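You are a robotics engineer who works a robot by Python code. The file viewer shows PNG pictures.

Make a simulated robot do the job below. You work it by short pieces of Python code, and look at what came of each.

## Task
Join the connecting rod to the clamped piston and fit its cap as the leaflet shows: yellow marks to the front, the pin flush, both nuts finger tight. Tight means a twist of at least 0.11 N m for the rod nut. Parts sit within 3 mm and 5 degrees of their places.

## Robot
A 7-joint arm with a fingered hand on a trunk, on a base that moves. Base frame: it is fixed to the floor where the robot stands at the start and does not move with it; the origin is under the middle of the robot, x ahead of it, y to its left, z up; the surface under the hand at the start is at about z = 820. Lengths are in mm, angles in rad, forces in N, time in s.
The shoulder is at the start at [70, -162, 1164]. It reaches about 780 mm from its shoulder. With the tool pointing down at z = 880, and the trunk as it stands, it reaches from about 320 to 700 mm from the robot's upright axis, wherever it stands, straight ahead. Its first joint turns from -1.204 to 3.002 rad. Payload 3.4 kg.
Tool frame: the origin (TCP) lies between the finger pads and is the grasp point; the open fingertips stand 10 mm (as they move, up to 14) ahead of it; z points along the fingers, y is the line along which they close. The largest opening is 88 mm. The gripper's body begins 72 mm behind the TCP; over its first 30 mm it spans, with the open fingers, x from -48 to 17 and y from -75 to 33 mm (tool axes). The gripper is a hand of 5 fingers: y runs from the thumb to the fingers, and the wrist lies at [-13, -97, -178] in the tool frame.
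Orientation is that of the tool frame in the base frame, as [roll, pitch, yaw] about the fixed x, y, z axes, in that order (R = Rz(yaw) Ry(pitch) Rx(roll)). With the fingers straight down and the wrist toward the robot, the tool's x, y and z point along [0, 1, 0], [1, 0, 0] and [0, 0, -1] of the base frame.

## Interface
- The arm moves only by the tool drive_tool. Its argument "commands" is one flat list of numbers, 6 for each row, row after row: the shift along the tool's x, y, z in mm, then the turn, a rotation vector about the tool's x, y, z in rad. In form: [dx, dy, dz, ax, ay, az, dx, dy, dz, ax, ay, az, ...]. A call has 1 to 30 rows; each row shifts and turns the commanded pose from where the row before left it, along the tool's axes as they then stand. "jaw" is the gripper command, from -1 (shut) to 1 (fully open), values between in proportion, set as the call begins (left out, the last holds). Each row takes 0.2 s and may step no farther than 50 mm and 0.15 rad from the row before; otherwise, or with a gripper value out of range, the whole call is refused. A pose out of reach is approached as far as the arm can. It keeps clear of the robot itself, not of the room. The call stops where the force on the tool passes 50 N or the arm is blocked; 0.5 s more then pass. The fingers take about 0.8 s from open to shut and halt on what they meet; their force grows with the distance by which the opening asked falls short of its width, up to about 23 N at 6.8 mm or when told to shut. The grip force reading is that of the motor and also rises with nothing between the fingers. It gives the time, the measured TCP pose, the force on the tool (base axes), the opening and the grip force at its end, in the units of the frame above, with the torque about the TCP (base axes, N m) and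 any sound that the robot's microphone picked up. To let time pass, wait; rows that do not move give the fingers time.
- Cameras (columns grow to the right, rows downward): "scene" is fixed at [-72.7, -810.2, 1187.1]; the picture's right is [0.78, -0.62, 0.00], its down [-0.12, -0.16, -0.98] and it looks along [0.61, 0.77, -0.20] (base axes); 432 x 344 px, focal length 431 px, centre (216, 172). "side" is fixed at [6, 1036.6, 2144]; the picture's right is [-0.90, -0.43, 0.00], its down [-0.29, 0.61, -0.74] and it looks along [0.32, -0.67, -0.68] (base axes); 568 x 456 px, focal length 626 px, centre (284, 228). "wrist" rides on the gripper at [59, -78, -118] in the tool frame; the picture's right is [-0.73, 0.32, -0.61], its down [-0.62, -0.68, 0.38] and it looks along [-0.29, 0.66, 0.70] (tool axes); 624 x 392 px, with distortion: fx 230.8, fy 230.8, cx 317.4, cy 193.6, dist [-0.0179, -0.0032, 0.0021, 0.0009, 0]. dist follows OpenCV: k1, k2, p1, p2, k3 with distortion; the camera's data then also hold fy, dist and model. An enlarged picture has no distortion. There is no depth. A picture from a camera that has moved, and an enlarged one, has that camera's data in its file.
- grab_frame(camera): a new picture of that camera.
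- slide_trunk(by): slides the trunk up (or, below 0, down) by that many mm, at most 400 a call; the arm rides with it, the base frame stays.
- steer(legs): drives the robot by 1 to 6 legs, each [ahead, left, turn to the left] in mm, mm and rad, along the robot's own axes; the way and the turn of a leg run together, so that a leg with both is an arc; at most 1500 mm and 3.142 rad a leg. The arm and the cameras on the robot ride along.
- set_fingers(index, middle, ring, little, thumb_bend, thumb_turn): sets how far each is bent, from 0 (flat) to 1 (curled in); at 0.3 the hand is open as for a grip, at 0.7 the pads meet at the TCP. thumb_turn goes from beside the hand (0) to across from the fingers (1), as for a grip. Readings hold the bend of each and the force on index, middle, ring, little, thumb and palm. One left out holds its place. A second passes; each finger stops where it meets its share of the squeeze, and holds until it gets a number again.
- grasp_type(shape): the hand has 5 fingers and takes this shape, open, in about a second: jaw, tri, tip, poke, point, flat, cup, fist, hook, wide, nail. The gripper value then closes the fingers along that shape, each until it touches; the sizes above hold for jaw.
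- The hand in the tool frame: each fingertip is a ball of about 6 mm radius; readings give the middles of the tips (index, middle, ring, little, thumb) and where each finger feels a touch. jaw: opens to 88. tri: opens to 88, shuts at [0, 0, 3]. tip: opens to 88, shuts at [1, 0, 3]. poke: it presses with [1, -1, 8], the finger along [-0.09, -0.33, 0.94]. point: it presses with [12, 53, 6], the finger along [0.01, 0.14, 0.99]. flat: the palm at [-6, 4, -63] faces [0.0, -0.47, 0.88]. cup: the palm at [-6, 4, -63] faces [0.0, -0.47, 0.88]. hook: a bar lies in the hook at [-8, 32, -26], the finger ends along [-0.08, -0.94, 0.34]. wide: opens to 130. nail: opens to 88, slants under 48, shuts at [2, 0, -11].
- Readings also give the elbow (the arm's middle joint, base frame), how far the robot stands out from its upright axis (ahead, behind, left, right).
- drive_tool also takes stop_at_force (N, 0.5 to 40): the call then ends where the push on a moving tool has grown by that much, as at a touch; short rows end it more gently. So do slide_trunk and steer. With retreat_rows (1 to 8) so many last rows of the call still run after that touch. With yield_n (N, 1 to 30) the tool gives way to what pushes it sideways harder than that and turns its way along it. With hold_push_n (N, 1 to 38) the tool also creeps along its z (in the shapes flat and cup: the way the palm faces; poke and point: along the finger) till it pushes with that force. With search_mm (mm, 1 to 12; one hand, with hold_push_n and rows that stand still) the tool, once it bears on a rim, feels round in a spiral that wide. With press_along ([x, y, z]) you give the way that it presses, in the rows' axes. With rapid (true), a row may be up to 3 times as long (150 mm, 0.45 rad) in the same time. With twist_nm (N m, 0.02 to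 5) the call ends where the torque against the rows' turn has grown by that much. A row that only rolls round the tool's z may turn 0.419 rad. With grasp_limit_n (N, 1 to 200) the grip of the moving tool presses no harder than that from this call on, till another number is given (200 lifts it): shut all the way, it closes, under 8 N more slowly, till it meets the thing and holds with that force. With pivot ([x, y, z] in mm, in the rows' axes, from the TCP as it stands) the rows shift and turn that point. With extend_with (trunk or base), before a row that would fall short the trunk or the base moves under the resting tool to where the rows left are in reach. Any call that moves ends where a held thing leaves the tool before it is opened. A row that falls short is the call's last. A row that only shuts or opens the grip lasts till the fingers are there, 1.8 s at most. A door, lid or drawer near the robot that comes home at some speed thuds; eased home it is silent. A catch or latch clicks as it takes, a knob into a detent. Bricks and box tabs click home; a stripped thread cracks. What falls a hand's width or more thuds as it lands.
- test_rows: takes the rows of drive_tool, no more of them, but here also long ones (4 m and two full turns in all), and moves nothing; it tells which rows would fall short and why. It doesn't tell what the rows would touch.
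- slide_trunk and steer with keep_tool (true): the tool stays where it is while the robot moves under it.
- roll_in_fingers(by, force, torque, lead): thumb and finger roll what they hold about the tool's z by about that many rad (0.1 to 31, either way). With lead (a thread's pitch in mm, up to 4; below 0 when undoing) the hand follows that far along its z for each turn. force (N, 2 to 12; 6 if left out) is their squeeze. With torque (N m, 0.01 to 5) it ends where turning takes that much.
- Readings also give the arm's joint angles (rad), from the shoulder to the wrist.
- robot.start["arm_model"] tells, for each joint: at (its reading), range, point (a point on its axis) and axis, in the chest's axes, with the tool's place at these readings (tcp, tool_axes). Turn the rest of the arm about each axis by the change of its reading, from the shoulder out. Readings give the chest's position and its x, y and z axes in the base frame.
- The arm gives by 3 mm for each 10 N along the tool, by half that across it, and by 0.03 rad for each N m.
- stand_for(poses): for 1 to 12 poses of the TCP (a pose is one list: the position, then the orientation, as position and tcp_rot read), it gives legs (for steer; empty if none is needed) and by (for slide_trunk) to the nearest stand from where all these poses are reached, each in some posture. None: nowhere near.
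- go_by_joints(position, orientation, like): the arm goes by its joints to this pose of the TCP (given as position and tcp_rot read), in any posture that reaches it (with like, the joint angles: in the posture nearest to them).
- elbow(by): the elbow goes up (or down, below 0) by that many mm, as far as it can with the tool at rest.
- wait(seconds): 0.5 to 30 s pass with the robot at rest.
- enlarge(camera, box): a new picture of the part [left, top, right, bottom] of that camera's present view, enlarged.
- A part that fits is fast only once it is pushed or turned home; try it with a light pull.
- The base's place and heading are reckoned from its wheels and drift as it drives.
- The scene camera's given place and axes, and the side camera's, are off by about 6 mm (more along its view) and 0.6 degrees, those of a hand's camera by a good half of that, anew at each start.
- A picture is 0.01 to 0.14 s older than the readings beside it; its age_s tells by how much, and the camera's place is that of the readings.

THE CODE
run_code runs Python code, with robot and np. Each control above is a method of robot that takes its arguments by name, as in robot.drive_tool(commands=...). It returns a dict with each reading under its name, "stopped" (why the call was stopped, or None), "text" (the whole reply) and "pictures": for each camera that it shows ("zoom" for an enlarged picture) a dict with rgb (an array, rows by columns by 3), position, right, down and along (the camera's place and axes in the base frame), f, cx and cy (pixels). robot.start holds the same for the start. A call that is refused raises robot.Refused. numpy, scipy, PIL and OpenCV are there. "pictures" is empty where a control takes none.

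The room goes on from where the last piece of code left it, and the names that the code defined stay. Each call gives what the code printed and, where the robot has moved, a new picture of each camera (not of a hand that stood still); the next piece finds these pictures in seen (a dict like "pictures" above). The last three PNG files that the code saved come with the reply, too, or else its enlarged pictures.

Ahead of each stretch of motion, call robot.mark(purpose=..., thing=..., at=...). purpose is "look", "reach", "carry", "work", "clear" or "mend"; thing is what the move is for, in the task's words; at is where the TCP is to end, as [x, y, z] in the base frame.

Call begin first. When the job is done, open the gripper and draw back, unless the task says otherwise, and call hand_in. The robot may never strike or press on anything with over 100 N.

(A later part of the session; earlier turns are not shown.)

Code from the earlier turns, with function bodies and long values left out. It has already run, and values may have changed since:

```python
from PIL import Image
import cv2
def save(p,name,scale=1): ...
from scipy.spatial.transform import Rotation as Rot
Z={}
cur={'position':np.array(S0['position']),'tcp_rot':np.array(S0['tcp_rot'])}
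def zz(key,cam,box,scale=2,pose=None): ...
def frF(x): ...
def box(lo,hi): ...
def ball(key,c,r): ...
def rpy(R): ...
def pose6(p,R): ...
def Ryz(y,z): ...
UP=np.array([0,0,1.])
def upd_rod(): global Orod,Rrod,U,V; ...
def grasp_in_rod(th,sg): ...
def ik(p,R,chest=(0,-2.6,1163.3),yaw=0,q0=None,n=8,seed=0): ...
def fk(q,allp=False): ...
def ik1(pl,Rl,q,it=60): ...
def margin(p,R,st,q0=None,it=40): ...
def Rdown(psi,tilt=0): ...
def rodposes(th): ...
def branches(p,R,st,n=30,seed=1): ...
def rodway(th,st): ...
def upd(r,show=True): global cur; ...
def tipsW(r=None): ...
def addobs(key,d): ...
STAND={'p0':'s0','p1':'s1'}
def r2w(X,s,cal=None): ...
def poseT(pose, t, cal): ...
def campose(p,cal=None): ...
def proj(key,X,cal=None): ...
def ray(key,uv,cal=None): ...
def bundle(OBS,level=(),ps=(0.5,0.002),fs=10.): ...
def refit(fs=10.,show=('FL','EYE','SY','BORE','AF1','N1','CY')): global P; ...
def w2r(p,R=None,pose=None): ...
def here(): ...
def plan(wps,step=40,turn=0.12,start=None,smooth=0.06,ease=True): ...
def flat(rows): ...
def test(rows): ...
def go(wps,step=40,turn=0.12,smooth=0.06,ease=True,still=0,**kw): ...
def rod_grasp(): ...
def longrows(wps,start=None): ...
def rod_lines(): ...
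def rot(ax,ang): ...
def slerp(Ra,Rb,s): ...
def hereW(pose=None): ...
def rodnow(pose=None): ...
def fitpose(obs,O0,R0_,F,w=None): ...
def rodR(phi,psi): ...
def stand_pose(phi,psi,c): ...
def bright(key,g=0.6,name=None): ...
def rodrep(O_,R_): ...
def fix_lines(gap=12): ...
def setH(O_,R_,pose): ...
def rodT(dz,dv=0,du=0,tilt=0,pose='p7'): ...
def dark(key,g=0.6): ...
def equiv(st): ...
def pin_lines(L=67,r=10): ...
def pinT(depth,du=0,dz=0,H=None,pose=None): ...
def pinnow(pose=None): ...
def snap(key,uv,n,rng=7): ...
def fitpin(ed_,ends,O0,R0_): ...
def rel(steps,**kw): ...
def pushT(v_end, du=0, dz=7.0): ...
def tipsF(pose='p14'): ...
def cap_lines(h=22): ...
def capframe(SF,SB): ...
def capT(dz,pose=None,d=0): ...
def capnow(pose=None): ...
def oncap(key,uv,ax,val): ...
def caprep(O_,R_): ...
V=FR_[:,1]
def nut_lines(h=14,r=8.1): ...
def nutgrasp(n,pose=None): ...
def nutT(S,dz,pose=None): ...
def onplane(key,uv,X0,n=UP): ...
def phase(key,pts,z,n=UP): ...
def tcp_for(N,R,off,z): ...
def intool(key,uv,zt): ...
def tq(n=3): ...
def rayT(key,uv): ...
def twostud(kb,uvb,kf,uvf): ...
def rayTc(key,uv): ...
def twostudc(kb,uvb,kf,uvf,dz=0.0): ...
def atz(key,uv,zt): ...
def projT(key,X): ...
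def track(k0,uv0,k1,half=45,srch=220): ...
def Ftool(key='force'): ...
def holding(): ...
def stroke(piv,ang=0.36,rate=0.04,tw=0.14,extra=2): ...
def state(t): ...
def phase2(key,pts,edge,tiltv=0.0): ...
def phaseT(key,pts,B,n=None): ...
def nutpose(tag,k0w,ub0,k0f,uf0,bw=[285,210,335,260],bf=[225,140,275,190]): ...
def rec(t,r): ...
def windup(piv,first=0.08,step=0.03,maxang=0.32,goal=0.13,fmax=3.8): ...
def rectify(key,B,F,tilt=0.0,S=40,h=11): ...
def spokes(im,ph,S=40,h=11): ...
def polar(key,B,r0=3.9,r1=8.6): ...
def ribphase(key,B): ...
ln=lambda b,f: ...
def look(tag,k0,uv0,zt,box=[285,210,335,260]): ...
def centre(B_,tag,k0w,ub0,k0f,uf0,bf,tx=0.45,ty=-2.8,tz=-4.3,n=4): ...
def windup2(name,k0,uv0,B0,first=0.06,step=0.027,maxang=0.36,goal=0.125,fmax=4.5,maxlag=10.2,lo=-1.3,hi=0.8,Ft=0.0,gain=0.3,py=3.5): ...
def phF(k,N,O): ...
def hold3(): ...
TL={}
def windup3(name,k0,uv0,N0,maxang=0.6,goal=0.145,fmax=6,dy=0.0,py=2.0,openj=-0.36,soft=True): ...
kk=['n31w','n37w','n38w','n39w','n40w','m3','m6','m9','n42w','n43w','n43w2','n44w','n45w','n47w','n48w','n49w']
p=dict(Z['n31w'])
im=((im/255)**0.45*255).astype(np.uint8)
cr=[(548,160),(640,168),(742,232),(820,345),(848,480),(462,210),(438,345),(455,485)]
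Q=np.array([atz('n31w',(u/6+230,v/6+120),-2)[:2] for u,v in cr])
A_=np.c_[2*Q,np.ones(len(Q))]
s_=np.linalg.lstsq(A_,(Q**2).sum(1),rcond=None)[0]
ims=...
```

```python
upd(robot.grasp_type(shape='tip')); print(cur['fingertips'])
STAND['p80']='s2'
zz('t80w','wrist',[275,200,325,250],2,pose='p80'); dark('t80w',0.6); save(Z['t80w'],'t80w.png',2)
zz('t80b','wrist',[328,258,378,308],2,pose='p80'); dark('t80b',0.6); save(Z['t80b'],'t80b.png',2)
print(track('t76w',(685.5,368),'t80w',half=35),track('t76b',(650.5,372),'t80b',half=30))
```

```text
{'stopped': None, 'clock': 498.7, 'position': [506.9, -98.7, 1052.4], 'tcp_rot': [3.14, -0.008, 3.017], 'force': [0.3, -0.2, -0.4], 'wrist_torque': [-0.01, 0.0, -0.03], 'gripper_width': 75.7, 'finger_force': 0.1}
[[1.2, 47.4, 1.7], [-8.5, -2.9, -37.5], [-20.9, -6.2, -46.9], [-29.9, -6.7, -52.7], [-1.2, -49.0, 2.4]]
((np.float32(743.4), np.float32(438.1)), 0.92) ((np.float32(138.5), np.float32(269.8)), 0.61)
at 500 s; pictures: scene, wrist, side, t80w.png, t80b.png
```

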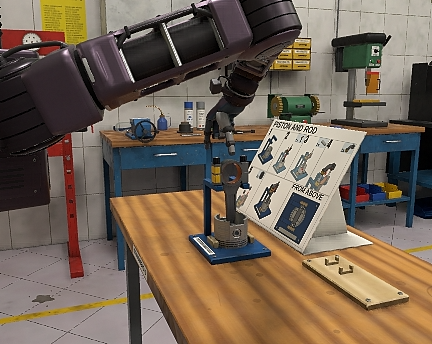

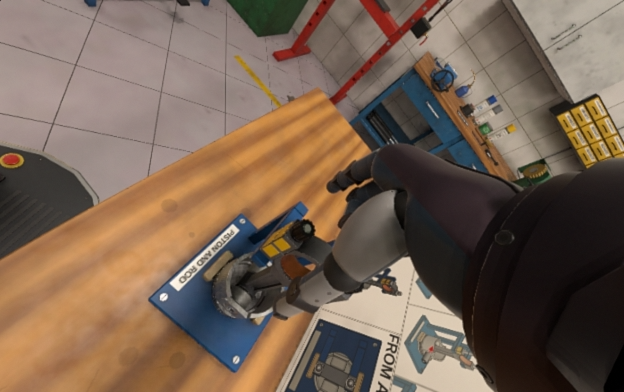

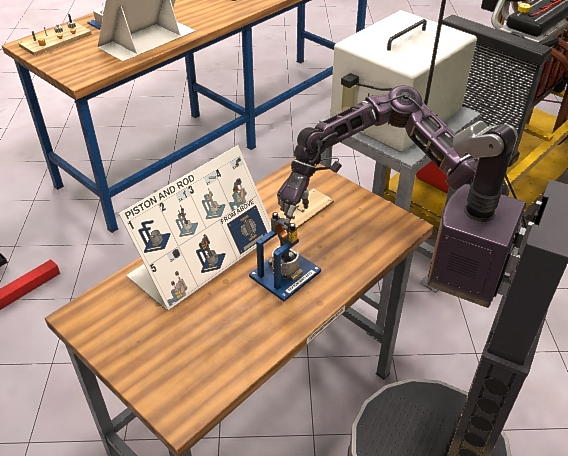

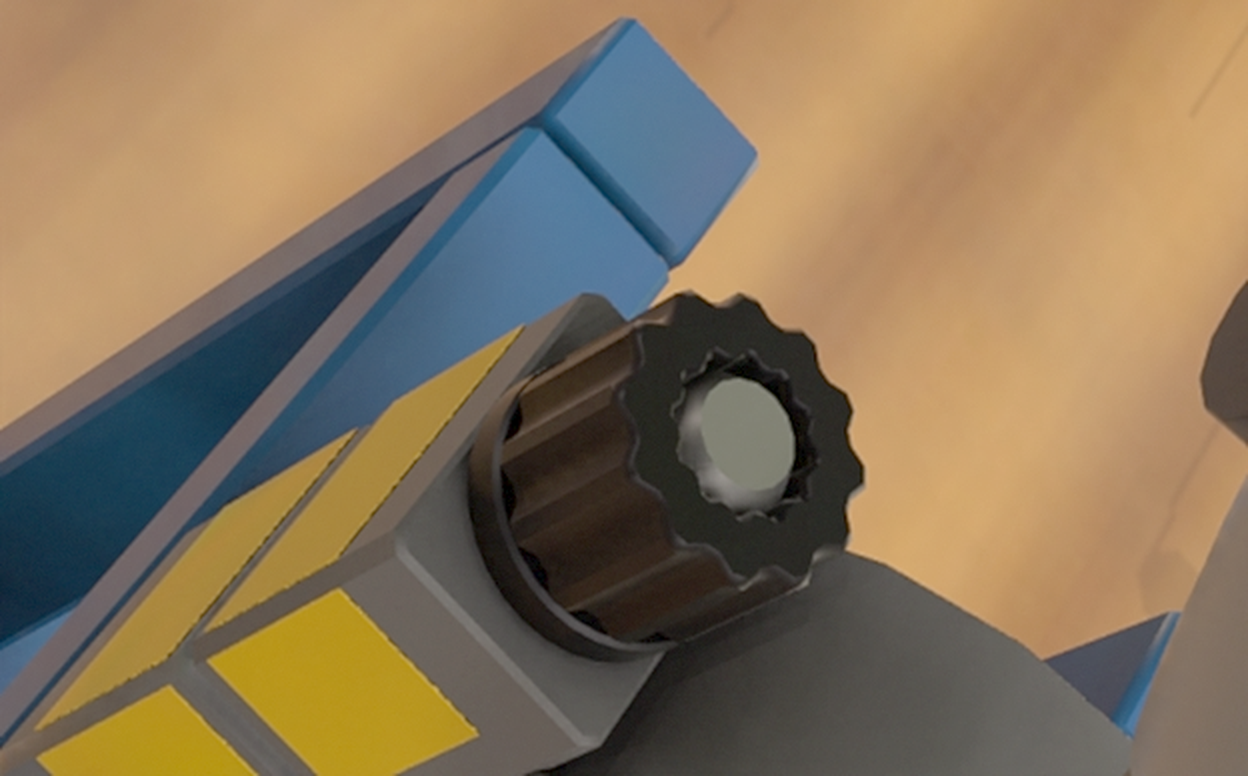

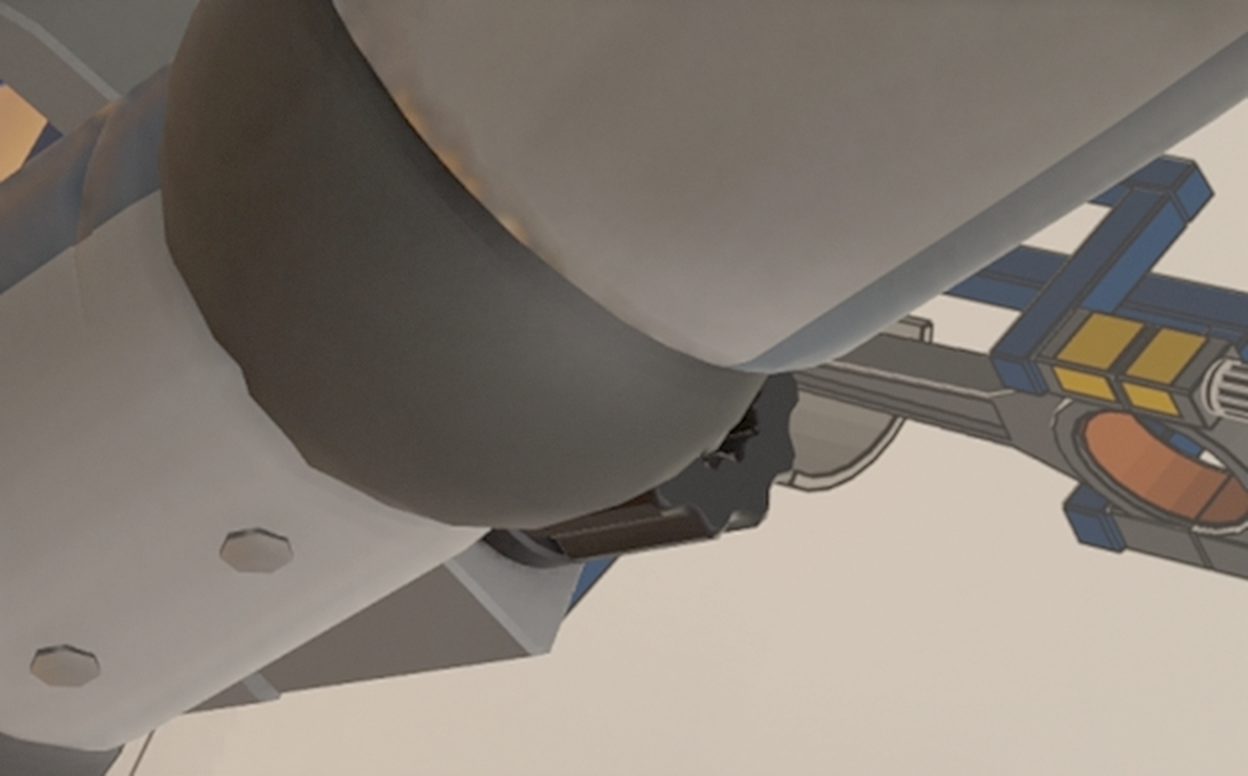

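```python
p0,R0_=here()
N_=atz('t80w',(747.5,433),19.8); ph=ribphase('t80w',N_); print(N_,ph)
dyaw=np.radians((17.5-ph[0][2])%30); print('dyaw',dyaw)
Nw=p0+R0_@N_
Rt=Rot.from_euler('xyz',[np.pi,0,cur['tcp_rot'][2]+dyaw]).as_matrix()
pt=Nw-Rt@np.array([0.3,-2.0,-4.0]); print(pt,Rot.from_matrix(Rt).as_euler('xyz'))
wps=[(pt+UP*17,Rt),(pt,Rt)]
rows,path=plan(wps,8,0.08,smooth=0.04)
print(robot.test_rows(commands=flat(np.r_[rows,[[0,0,0,0,0,0.4]],[[0,0,0,0,0,0.2]]]))['text'])
robot.mark(purpose='reach',thing='second rod nut',at=[float(x) for x in pt])
go(wps,8,0.08,smooth=0.04,jaw=-0.44); print(cur['fingertips'],cur['finger forces'])
STAND['p81']='s2'
zz('t81w','wrist',[285,210,335,260],2,pose='p81'); dark('t81w',0.5); save(Z['t81w'],'t81w.png',2)
zz('t81b','wrist',[340,280,390,330],2,pose='p81'); dark('t81b',0.6); save(Z['t81b'],'t81b.png',2)
uw,q=track('t77w',(733,353),'t81w',half=35); ub,q2=track('t77b',(670.3,425.4),'t81b',half=30); print(uw,q,ub,q2)
N_,O_2=twostudc('t81w',uw,'t81b',ub); print(N_,O_2,ribphase('t81w',N_),phF('t81w',N_,O_2))
```

```text
[-3.15  14.491 19.8  ] ([np.float64(8.4), np.float64(8.6), np.float64(8.5)], [np.float64(1.1), np.float64(0.57)])
dyaw 0.15707963267948966
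[ 511.908  -82.653 1028.599] [-3.142  0.    -3.109]
every row is in reach
fingertips at the last pose, as now bent (base frame): [[539.0, -41.0, 1026.0], [518.0, -89.0, 1067.0], [527.0, -99.0, 1074.0], [535.0, -104.0, 1080.0], [485.0, -125.0, 1027.0]]
{'stopped': None, 'clock': 504.2, 'position': [511.7, -82.0, 1028.5], 'tcp_rot': [3.14, -0.005, -3.116], 'force': [0.0, -0.8, 0.4], 'wrist_torque': [0.0, 0.0, 0.04], 'gripper_width': 25.1, 'finger_force': 0.2}
err [-0.2  0.7 -0.1] [ 1.  5. -7.] q [1.888, 0.384, -1.913, 1.459, -0.766, 0.918, 2.283]
[[-0.2, 17.5, 3.8], [-7.4, -2.6, -39.9], [-21.7, -5.7, -45.6], [-30.2, -6.8, -51.4], [0.7, -19.7, 2.8]] [0.1, 0.1, 0.0, 0.0, 0.0, 0.0]
(np.float32(702.6), np.float32(360.4)) 0.97 (np.float32(676.2), np.float32(432.0)) 0.98
[ 1.475 -2.842 -4.584] [-58.687 -24.667  -4.92 ] ([np.float64(18.0), np.float64(14.9), np.float64(16.5)], [np.float64(0.86), np.float64(0.75)]) 26.6
at 504 s; pictures: scene, wrist, side, t81w.png, t81b.png
```

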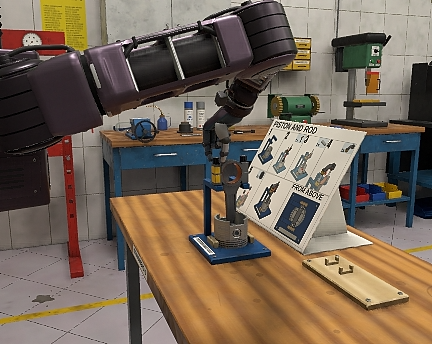

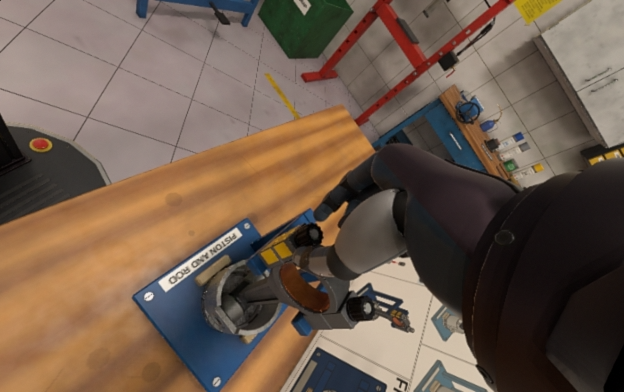

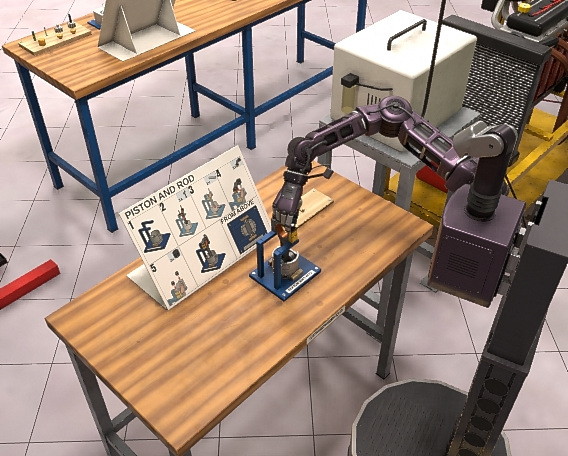

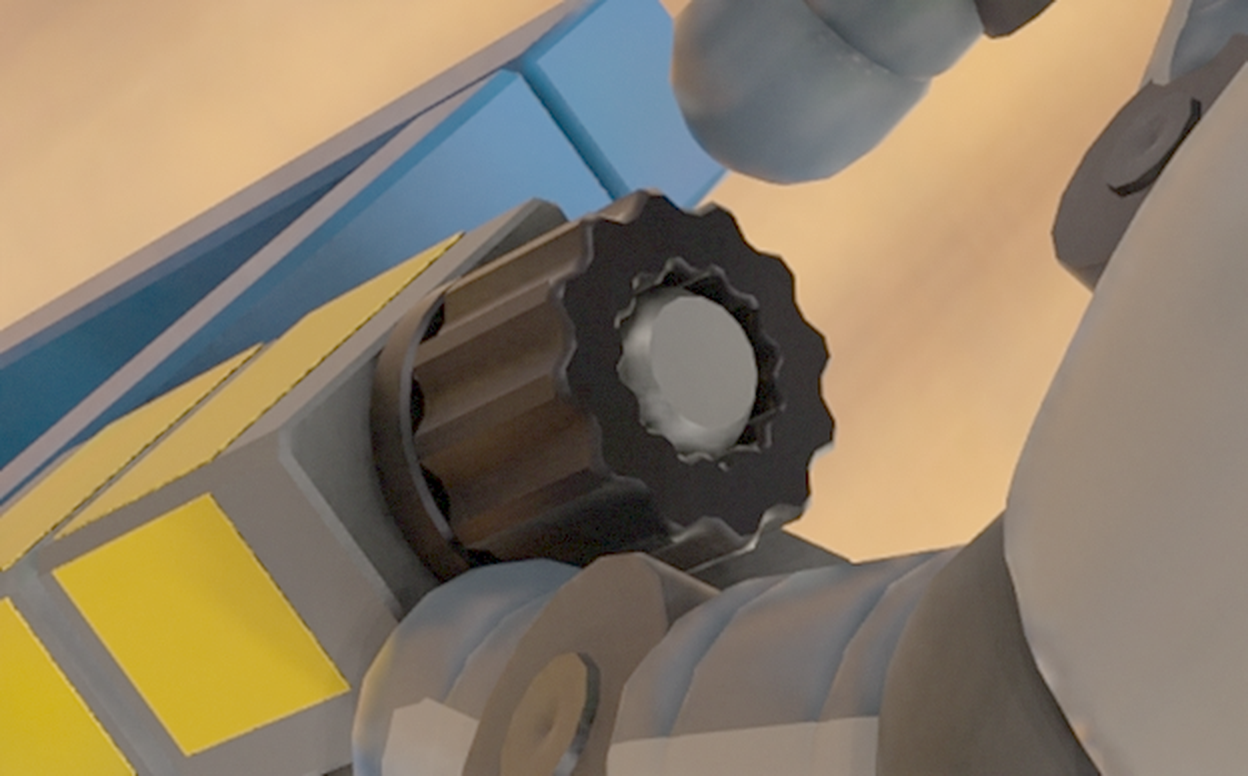

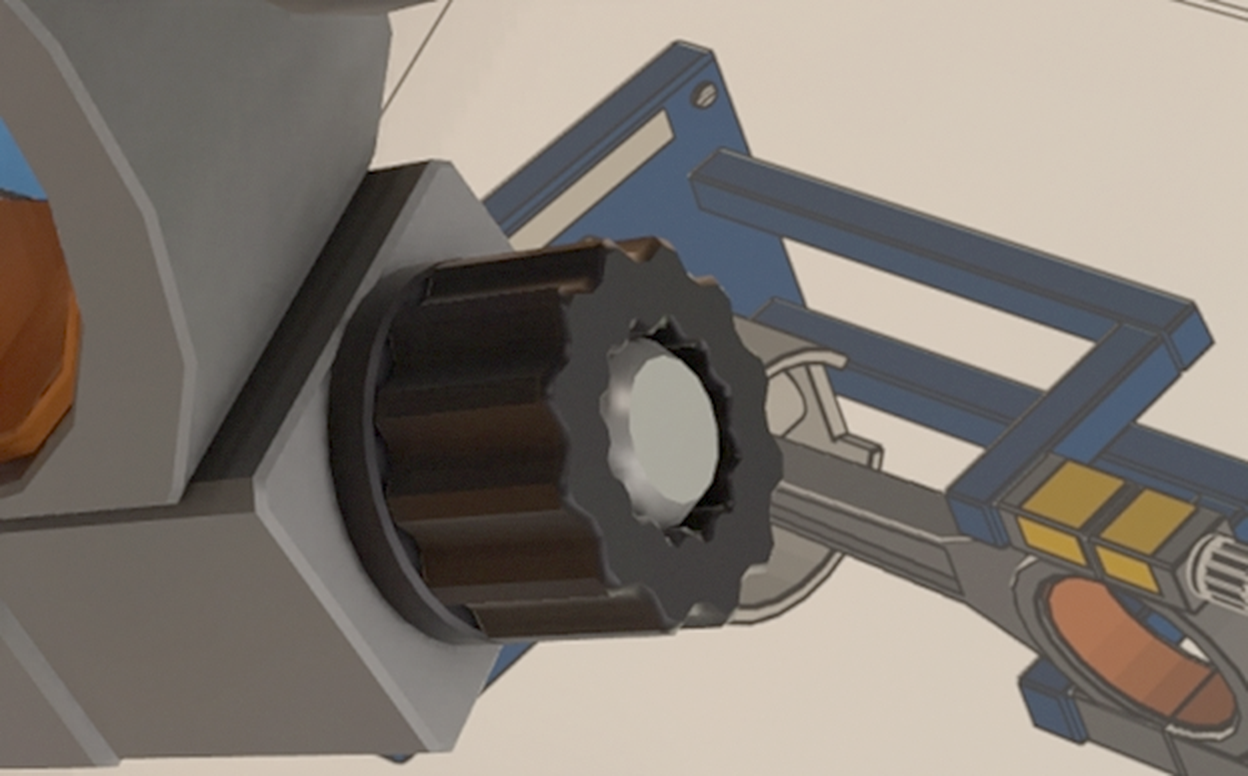

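```python
def meas(tag,kw,uw,kb,ub,bb):
    STAND['p'+tag]='s2'
    zz('t%sw'%tag,'wrist',[285,210,335,260],2,pose='p'+tag); dark('t%sw'%tag,0.5)
    zz('t%sb'%tag,'wrist',bb,2,pose='p'+tag); dark('t%sb'%tag,0.6)
    a,q=track(kw,uw,'t%sw'%tag,half=35); b,q2=track(kb,ub,'t%sb'%tag,half=30)
    N,O=twostudc('t%sw'%tag,a,'t%sb'%tag,b); ph=ribphase('t%sw'%tag,N)
    print('meas',tag,a,q,b,q2,N.round(2),O.round(1),[float(x) for x in ph[0]],'rel',phF('t%sw'%tag,N,O)); return N,O,a,b
def centre4(N,args,tx=0.3,n=3):
    O=None
    for it in range(n):
        ex=N[0]-tx
        if abs(ex)<0.22: break
        upd(robot.drive_tool(commands=[float(ex*0.7),0,0,0,0,0]),show=False); N,O,a,b=meas(*args)
    return N
def windup4(name,k0,uv0,N0,maxang=0.62,goal=0.135,fmax=4.5,Ft=0.5,gain=0.2,py=3.5,phmin=2.5,openj=-0.44,big=0.06,small=0.03):
    keys=[]; H=[]; TL[name]=H
    def obs(t,r):
        upd(r,show=False); tag='%s_%d'%(name,len(keys))
        if not holding(): state(t); return None
        keys.append(tag); B,ph,q,uv=look(tag,k0,uv0,N0[2]); pi_=ribphase(tag,B)[0][0]; F=Ftool('force'); f=cur['finger forces']; tp=cur['fingertips']
        H.append(dict(t=t,Tz=cur['wrist_torque'][2],F=F,B=B,ph=(pi_+5)%30-5,q=q,yaw=cur['tcp_rot'][2],cur=dict(cur)))
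        print('%-9s t%.1f yaw %.3f Tz %.2f F %s nut %s ph %.1f/%.1f q%.2f ff %.1f %.1f'%(t,cur['clock'],cur['tcp_rot'][2],H[-1]['Tz'],F,B[:2].round(2),pi_,ph,q,f[0],f[4]),tp[0],tp[4],cur['stopped'] or '')
        return H[-1]
    h=obs('closed',robot.drive_tool(commands=[0,0,0,0,0,0]*3,jaw=-1,grasp_limit_n=200)); ok=h is not None and abs(h['F'][0])<fmax; tot=0; why='angle'
    while ok and tot<maxang:
        Tm=np.mean([g['Tz'] for g in H[-2:]]); a=big if Tm<0.05 else small; n=int(np.ceil(a/0.031))
        Fx=np.mean([g['F'][0] for g in H[-2:]]); dx=float(np.clip(gain*(Fx+Ft),-0.5,0.5))
        h=obs('turn %.2f'%(tot+a),robot.drive_tool(commands=[dx/n,0,0,0,0,a/n]*n,pivot=[float(N0[0]),float(N0[1])+py,0])); tot+=a
        if h is None: ok=False; why='lost'; break
        if abs(h['F'][0])>fmax or not -1.6<h['B'][0]-N0[0]<1.3: ok=False; why='slip'; break
        if len(H)>3 and np.mean([g['Tz'] for g in H[-3:]])>=goal: why='reached'; break
        if h['ph']<phmin: why='crest'; break
    print('end:',why)
    if ok and np.mean([g['Tz'] for g in H[-2:]])>0.085:
        tz=[]
        for i in range(3):
            upd(robot.wait(seconds=0.5),show=False); tz.append(cur['wrist_torque'][2])
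            if not holding() or abs(Ftool('force')[0])>4: break
        print('held',tz,Ftool('mean force'))
    if holding():
        upd(robot.drive_tool(commands=[0,0,-0.05,0,0,0]*3,jaw=openj,stop_at_force=10),show=False); state('opened')
    else: print('LOST')
    ims=[cv2.resize(np.asarray(Z[k]['rgb'])[:,130:530],None,fx=0.8,fy=0.8) for k in keys[-12:]]
    while len(ims)%4: ims.append(ims[0]*0)
    if ims: Image.fromarray(np.vstack([np.hstack(ims[i:i+4]) for i in range(0,len(ims),4)])).save('seq.png')
    return tot,why
argsF=('82','t81w',(702.6,360.4),'t81b',(676.2,432.0),[340,280,390,330])
N_=centre4(N_,argsF,tx=0.3)
if abs(N_[0]-0.3)<0.35:
    robot.mark(purpose='work',thing='second rod nut',at=[float(x) for x in here()[0]])
    print(windup4('D','t81w',(702.6,360.4),N_))
```

```text
meas 82 (np.float32(734.9), np.float32(364.6)) 0.99 (np.float32(706.2), np.float32(435.0)) 1.0 [ 0.25 -2.37 -5.46] [-59.9 -24.1  -5.8] [17.6, 16.2, 17.0] rel 27.2
closed clk 506.8 stop stopped in row 3: the held thing left the tool; the commanded pose is now the measured one Tz 0.0 Ft [-0.6  0.4 -0. ] yaw -3.116 ff 0.0 0.0 tips [2.6, -3.0, -1.0] [-5.2, 4.7, -2.1] touch None None
end: angle
LOST
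(0, 'angle')
at 507 s; pictures: scene, wrist, side, t82w.png, t82b.png
```

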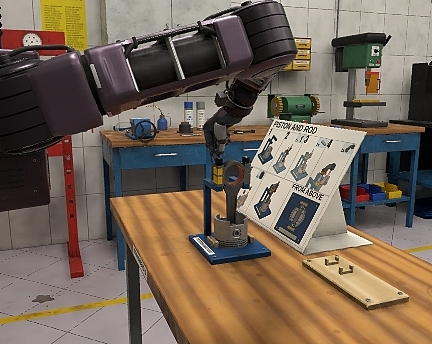

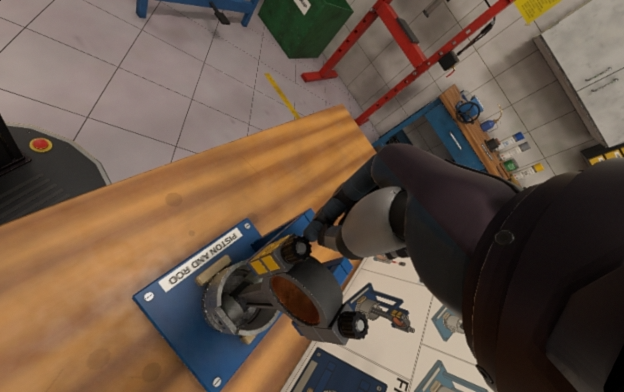

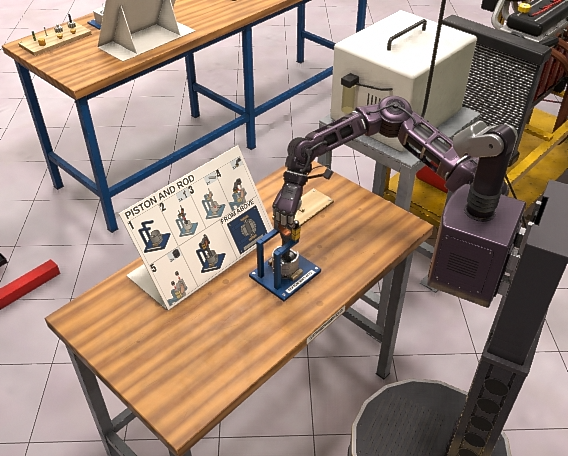

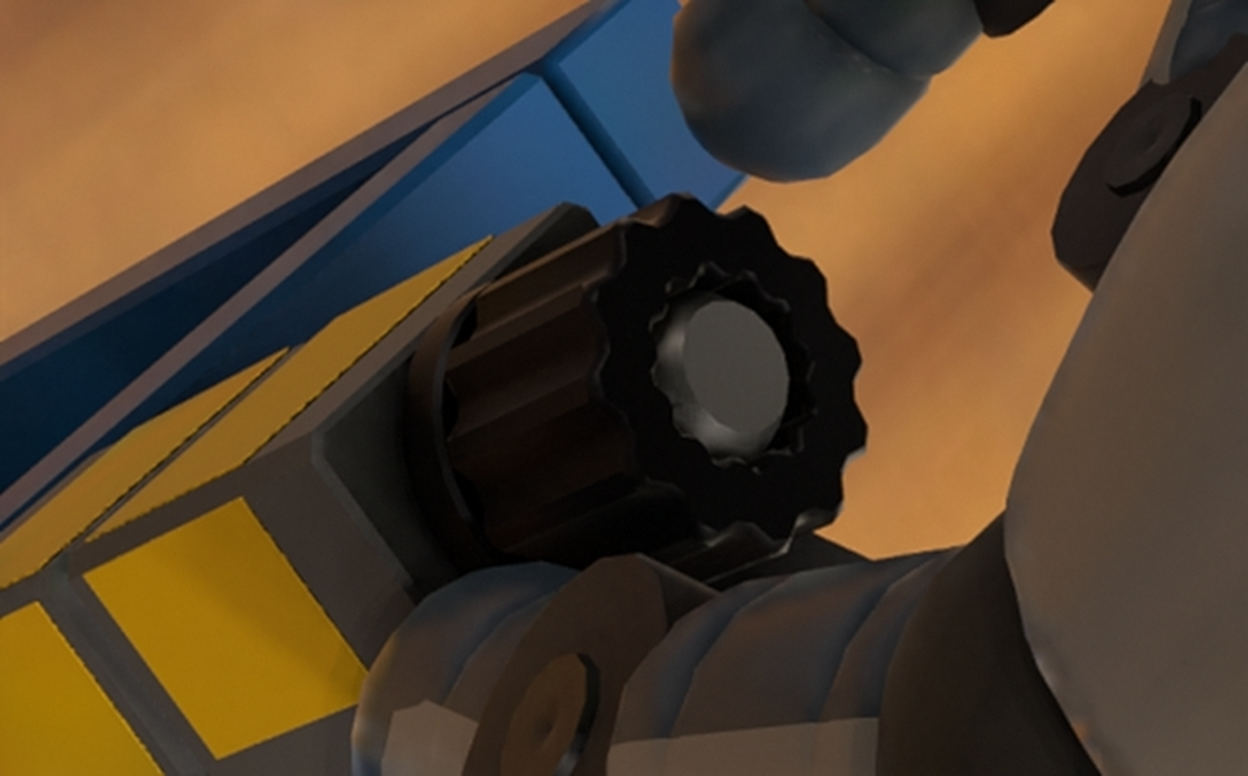

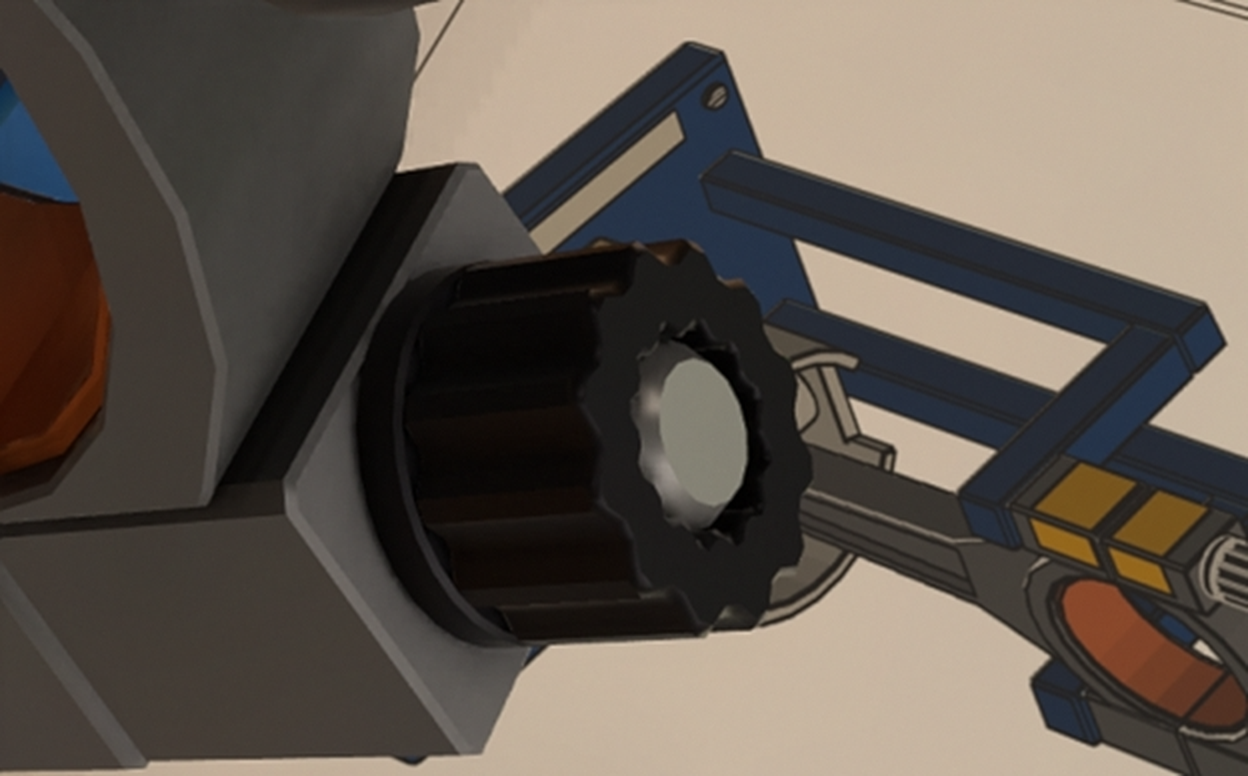

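```python
print(cur['text'])
STAND['p83']='s2'
zz('t83s','scene',[195,135,262,195],3,pose='p83'); zz('t83d','side',[270,200,315,245],2,pose='p83'); zz('t83w','wrist',[265,210,335,280],2,pose='p83'); dark('t83w',0.6); save(Z['t83w'],'t83w.png',2)
```

```text
clock: 506.8
position: [513.2, -81.3, 1028.5]
tcp_rot: [3.141, -0.005, -3.116]
force: [-0.5, -0.4, -0.1]
mean force: [0.57, 0.44, 0.01]
wrist_torque: [0.02, -0.01, 0.0]
gripper_width: 3.7
finger_force: 0.1
shape: tip
bend: [0.74, 0.93, 0.95, 0.96, 0.8, 1.0]
finger forces: [0.0, 0.0, 0.0, 0.1, 0.0, 0.0]
fingertips: [[2.6, -3.0, -1.0], [-7.4, -2.6, -39.9], [-21.0, -5.5, -47.2], [-30.2, -6.8, -51.4], [-5.2, 4.7, -2.1]]
joint angles: [1.888, 0.384, -1.915, 1.461, -0.768, 0.916, 2.285]
elbow: [350.6, -370.2, 1243.4]
joints allow a turn about the tool's z of: [0.698, -0.524]
trunk travel left (down, up): [-647.0, 293.0]
robot x, y, heading: [9.6, -99.9, -0.051]
stands out: [572.0, 261.0, 261.0, 327.0]
chest position: [13.5, -100.6, 1160.3]
chest axes: [[0.9986, -0.052, -0.0012], [0.052, 0.9986, 0.0011], [0.0012, -0.0012, 1.0]]
stopped in row 3: the held thing left the tool; the commanded pose is now the measured one
at 507 s; pictures: t83s.png, t83d.png, t83w.png
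```

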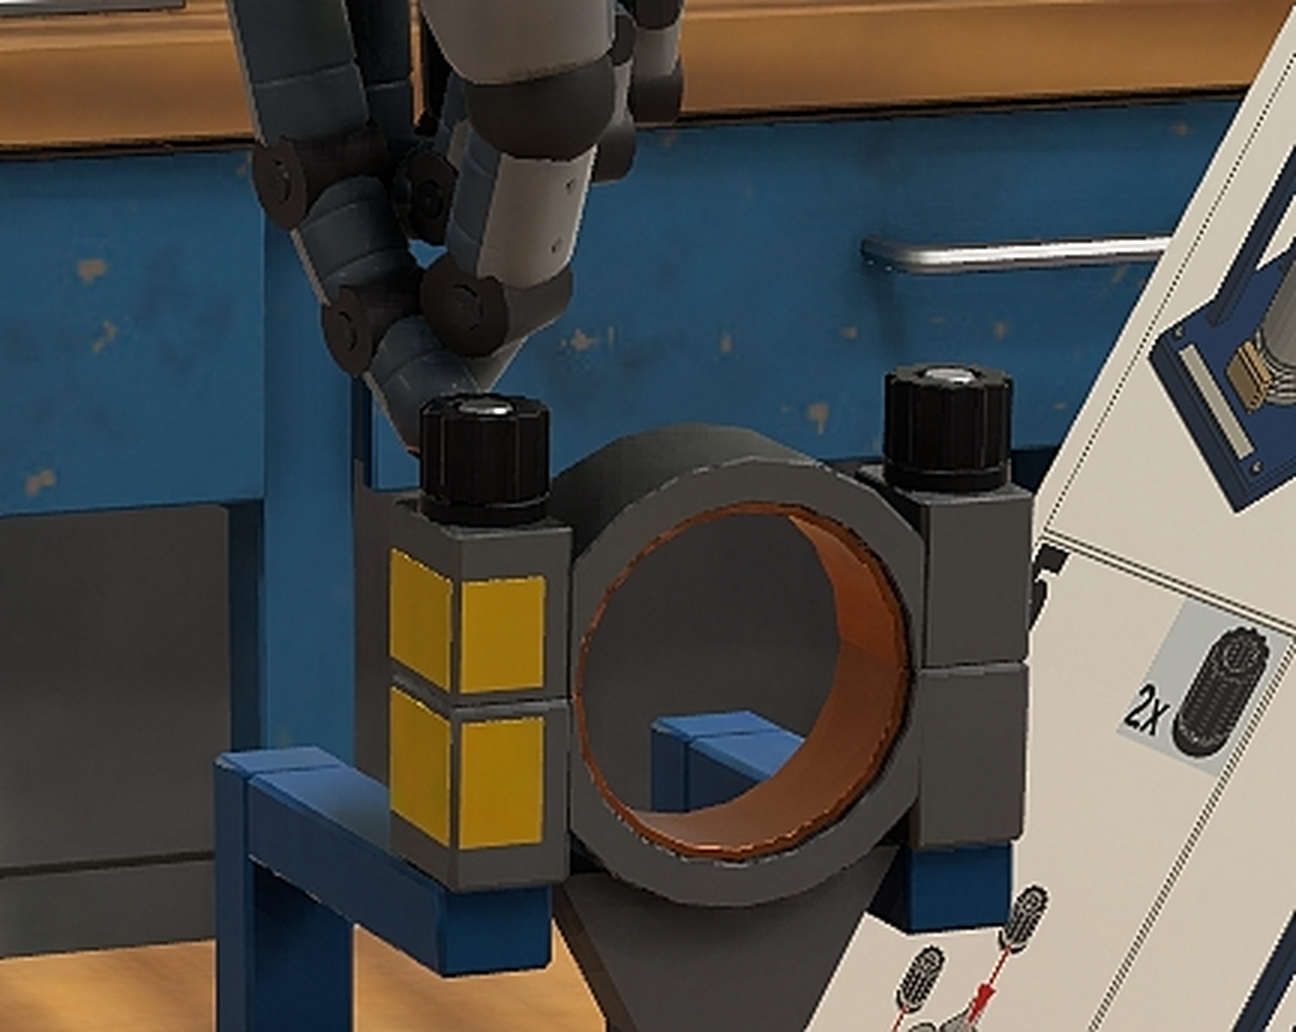

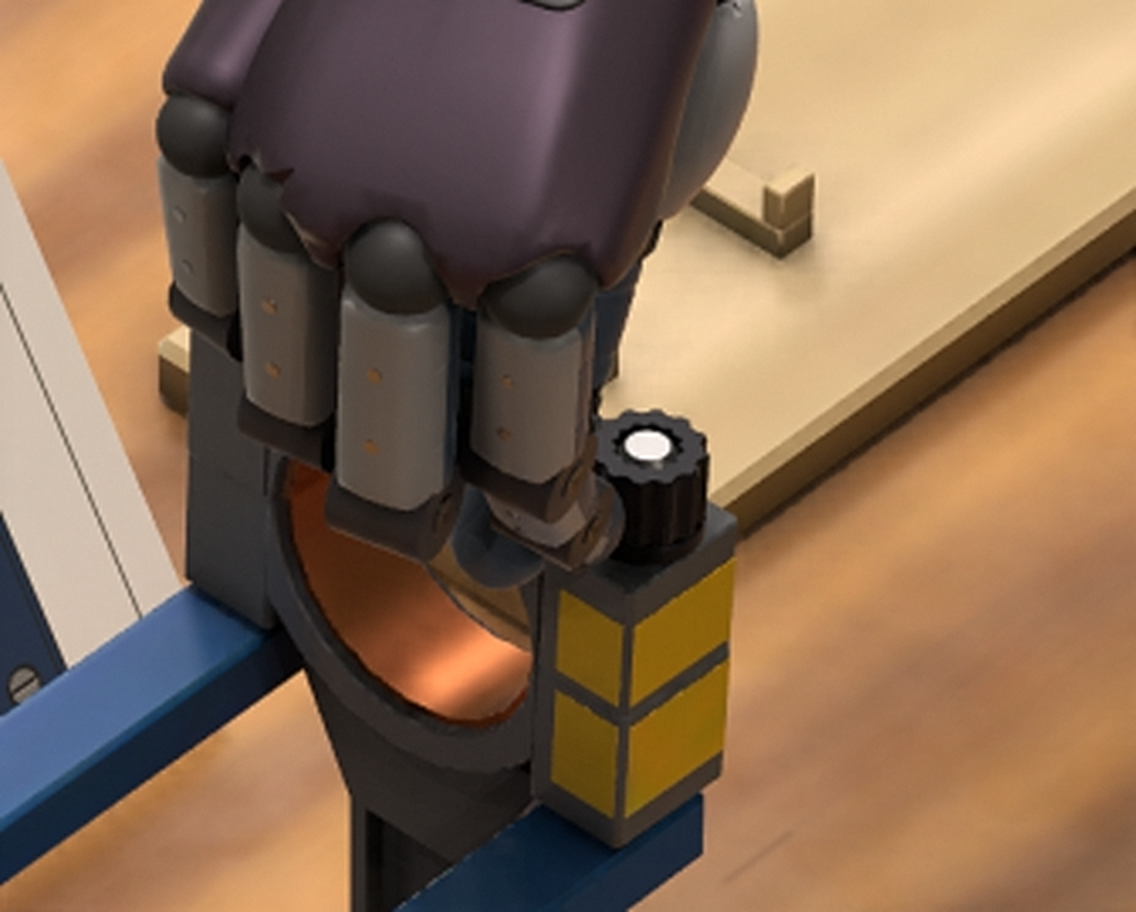

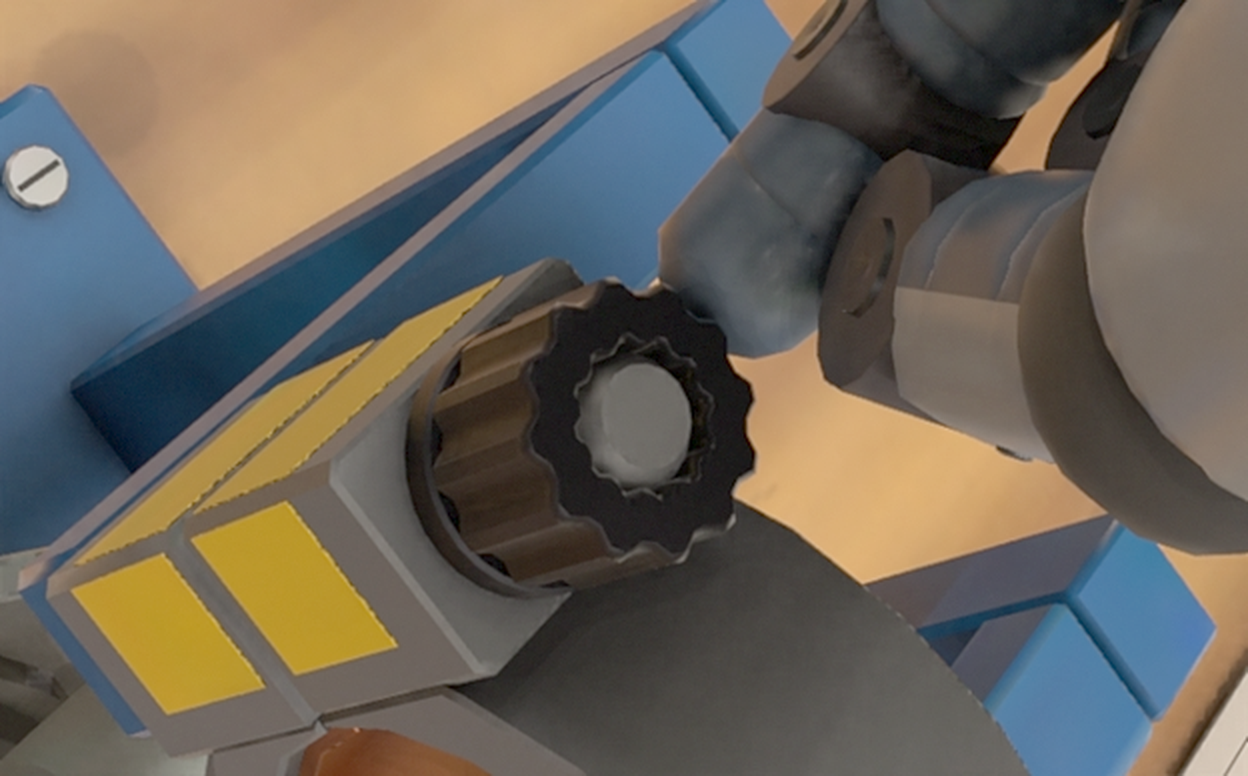

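```python
zz('t83v','wrist',[272,222,322,272],2,pose='p83'); dark('t83v',0.5); save(Z['t83v'],'t83v.png',2)
zz('t83b','wrist',[330,298,380,348],2,pose='p83'); dark('t83b',0.6); save(Z['t83b'],'t83b.png',2)
a,q=track('t81w',(702.6,360.4),'t83v',half=35); b,q2=track('t81b',(676.2,432.0),'t83b',half=30); print(a,q,b,q2)
N,O=twostudc('t83v',a,'t83b',b); print(N,O,ribphase('t83v',N),phF('t83v',N,O))
def rect2(key,B,F,n,S=30,h=11):
    e1=(F-B); e1-=n*(e1@n); e1/=np.linalg.norm(e1); e2=np.cross(-n,e1)
    g=np.linspace(-h,h,2*h*S+1); X,Y=np.meshgrid(g,g)
    Pts=B+X.reshape(-1,1)*e1+Y.reshape(-1,1)*e2
    uv=projT(key,Pts)/Z[key]['scale']-0.5
    im=cv2.remap(np.asarray(Z[key]['rgb']).astype(np.uint8),uv[:,0].reshape(X.shape).astype(np.float32),uv[:,1].reshape(X.shape).astype(np.float32),cv2.INTER_CUBIC)
    return im
ims=[]
for k,kb,uw,ub,lean in (('t77w','t77b',(733,353),(670.3,425.4),0),('t81w','t81b',(702.6,360.4),(676.2,432.0),0.037),('t83v','t83b',a,b,-0.045)):
    N,O=twostudc(k,uw,kb,ub); R=Z[k]['tcp'][1]; n=R.T@(UP*np.cos(lean)+V*np.sin(lean))
    im=rect2(k,N,N+(N-O),n,S=22); c=11*22
    cv2.circle(im,(c,c),int(7.8*22),(0,255,0),1,cv2.LINE_AA); cv2.circle(im,(c,c),int(3*22),(0,255,0),1,cv2.LINE_AA); ims.append(im)
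Image.fromarray(np.hstack(ims)).save('r.png')
```

```text
(np.float32(710.2), np.float32(387.2)) 0.89 (np.float32(718.2), np.float32(414.9)) 0.97
[  6.291 -16.954  -5.123] [-54.364 -37.372  -5.438] ([np.float64(14.2), np.float64(16.5), np.float64(15.6)], [np.float64(0.57), np.float64(0.79)]) 27.0
at 507 s; pictures: t83v.png, t83b.png, r.png
```

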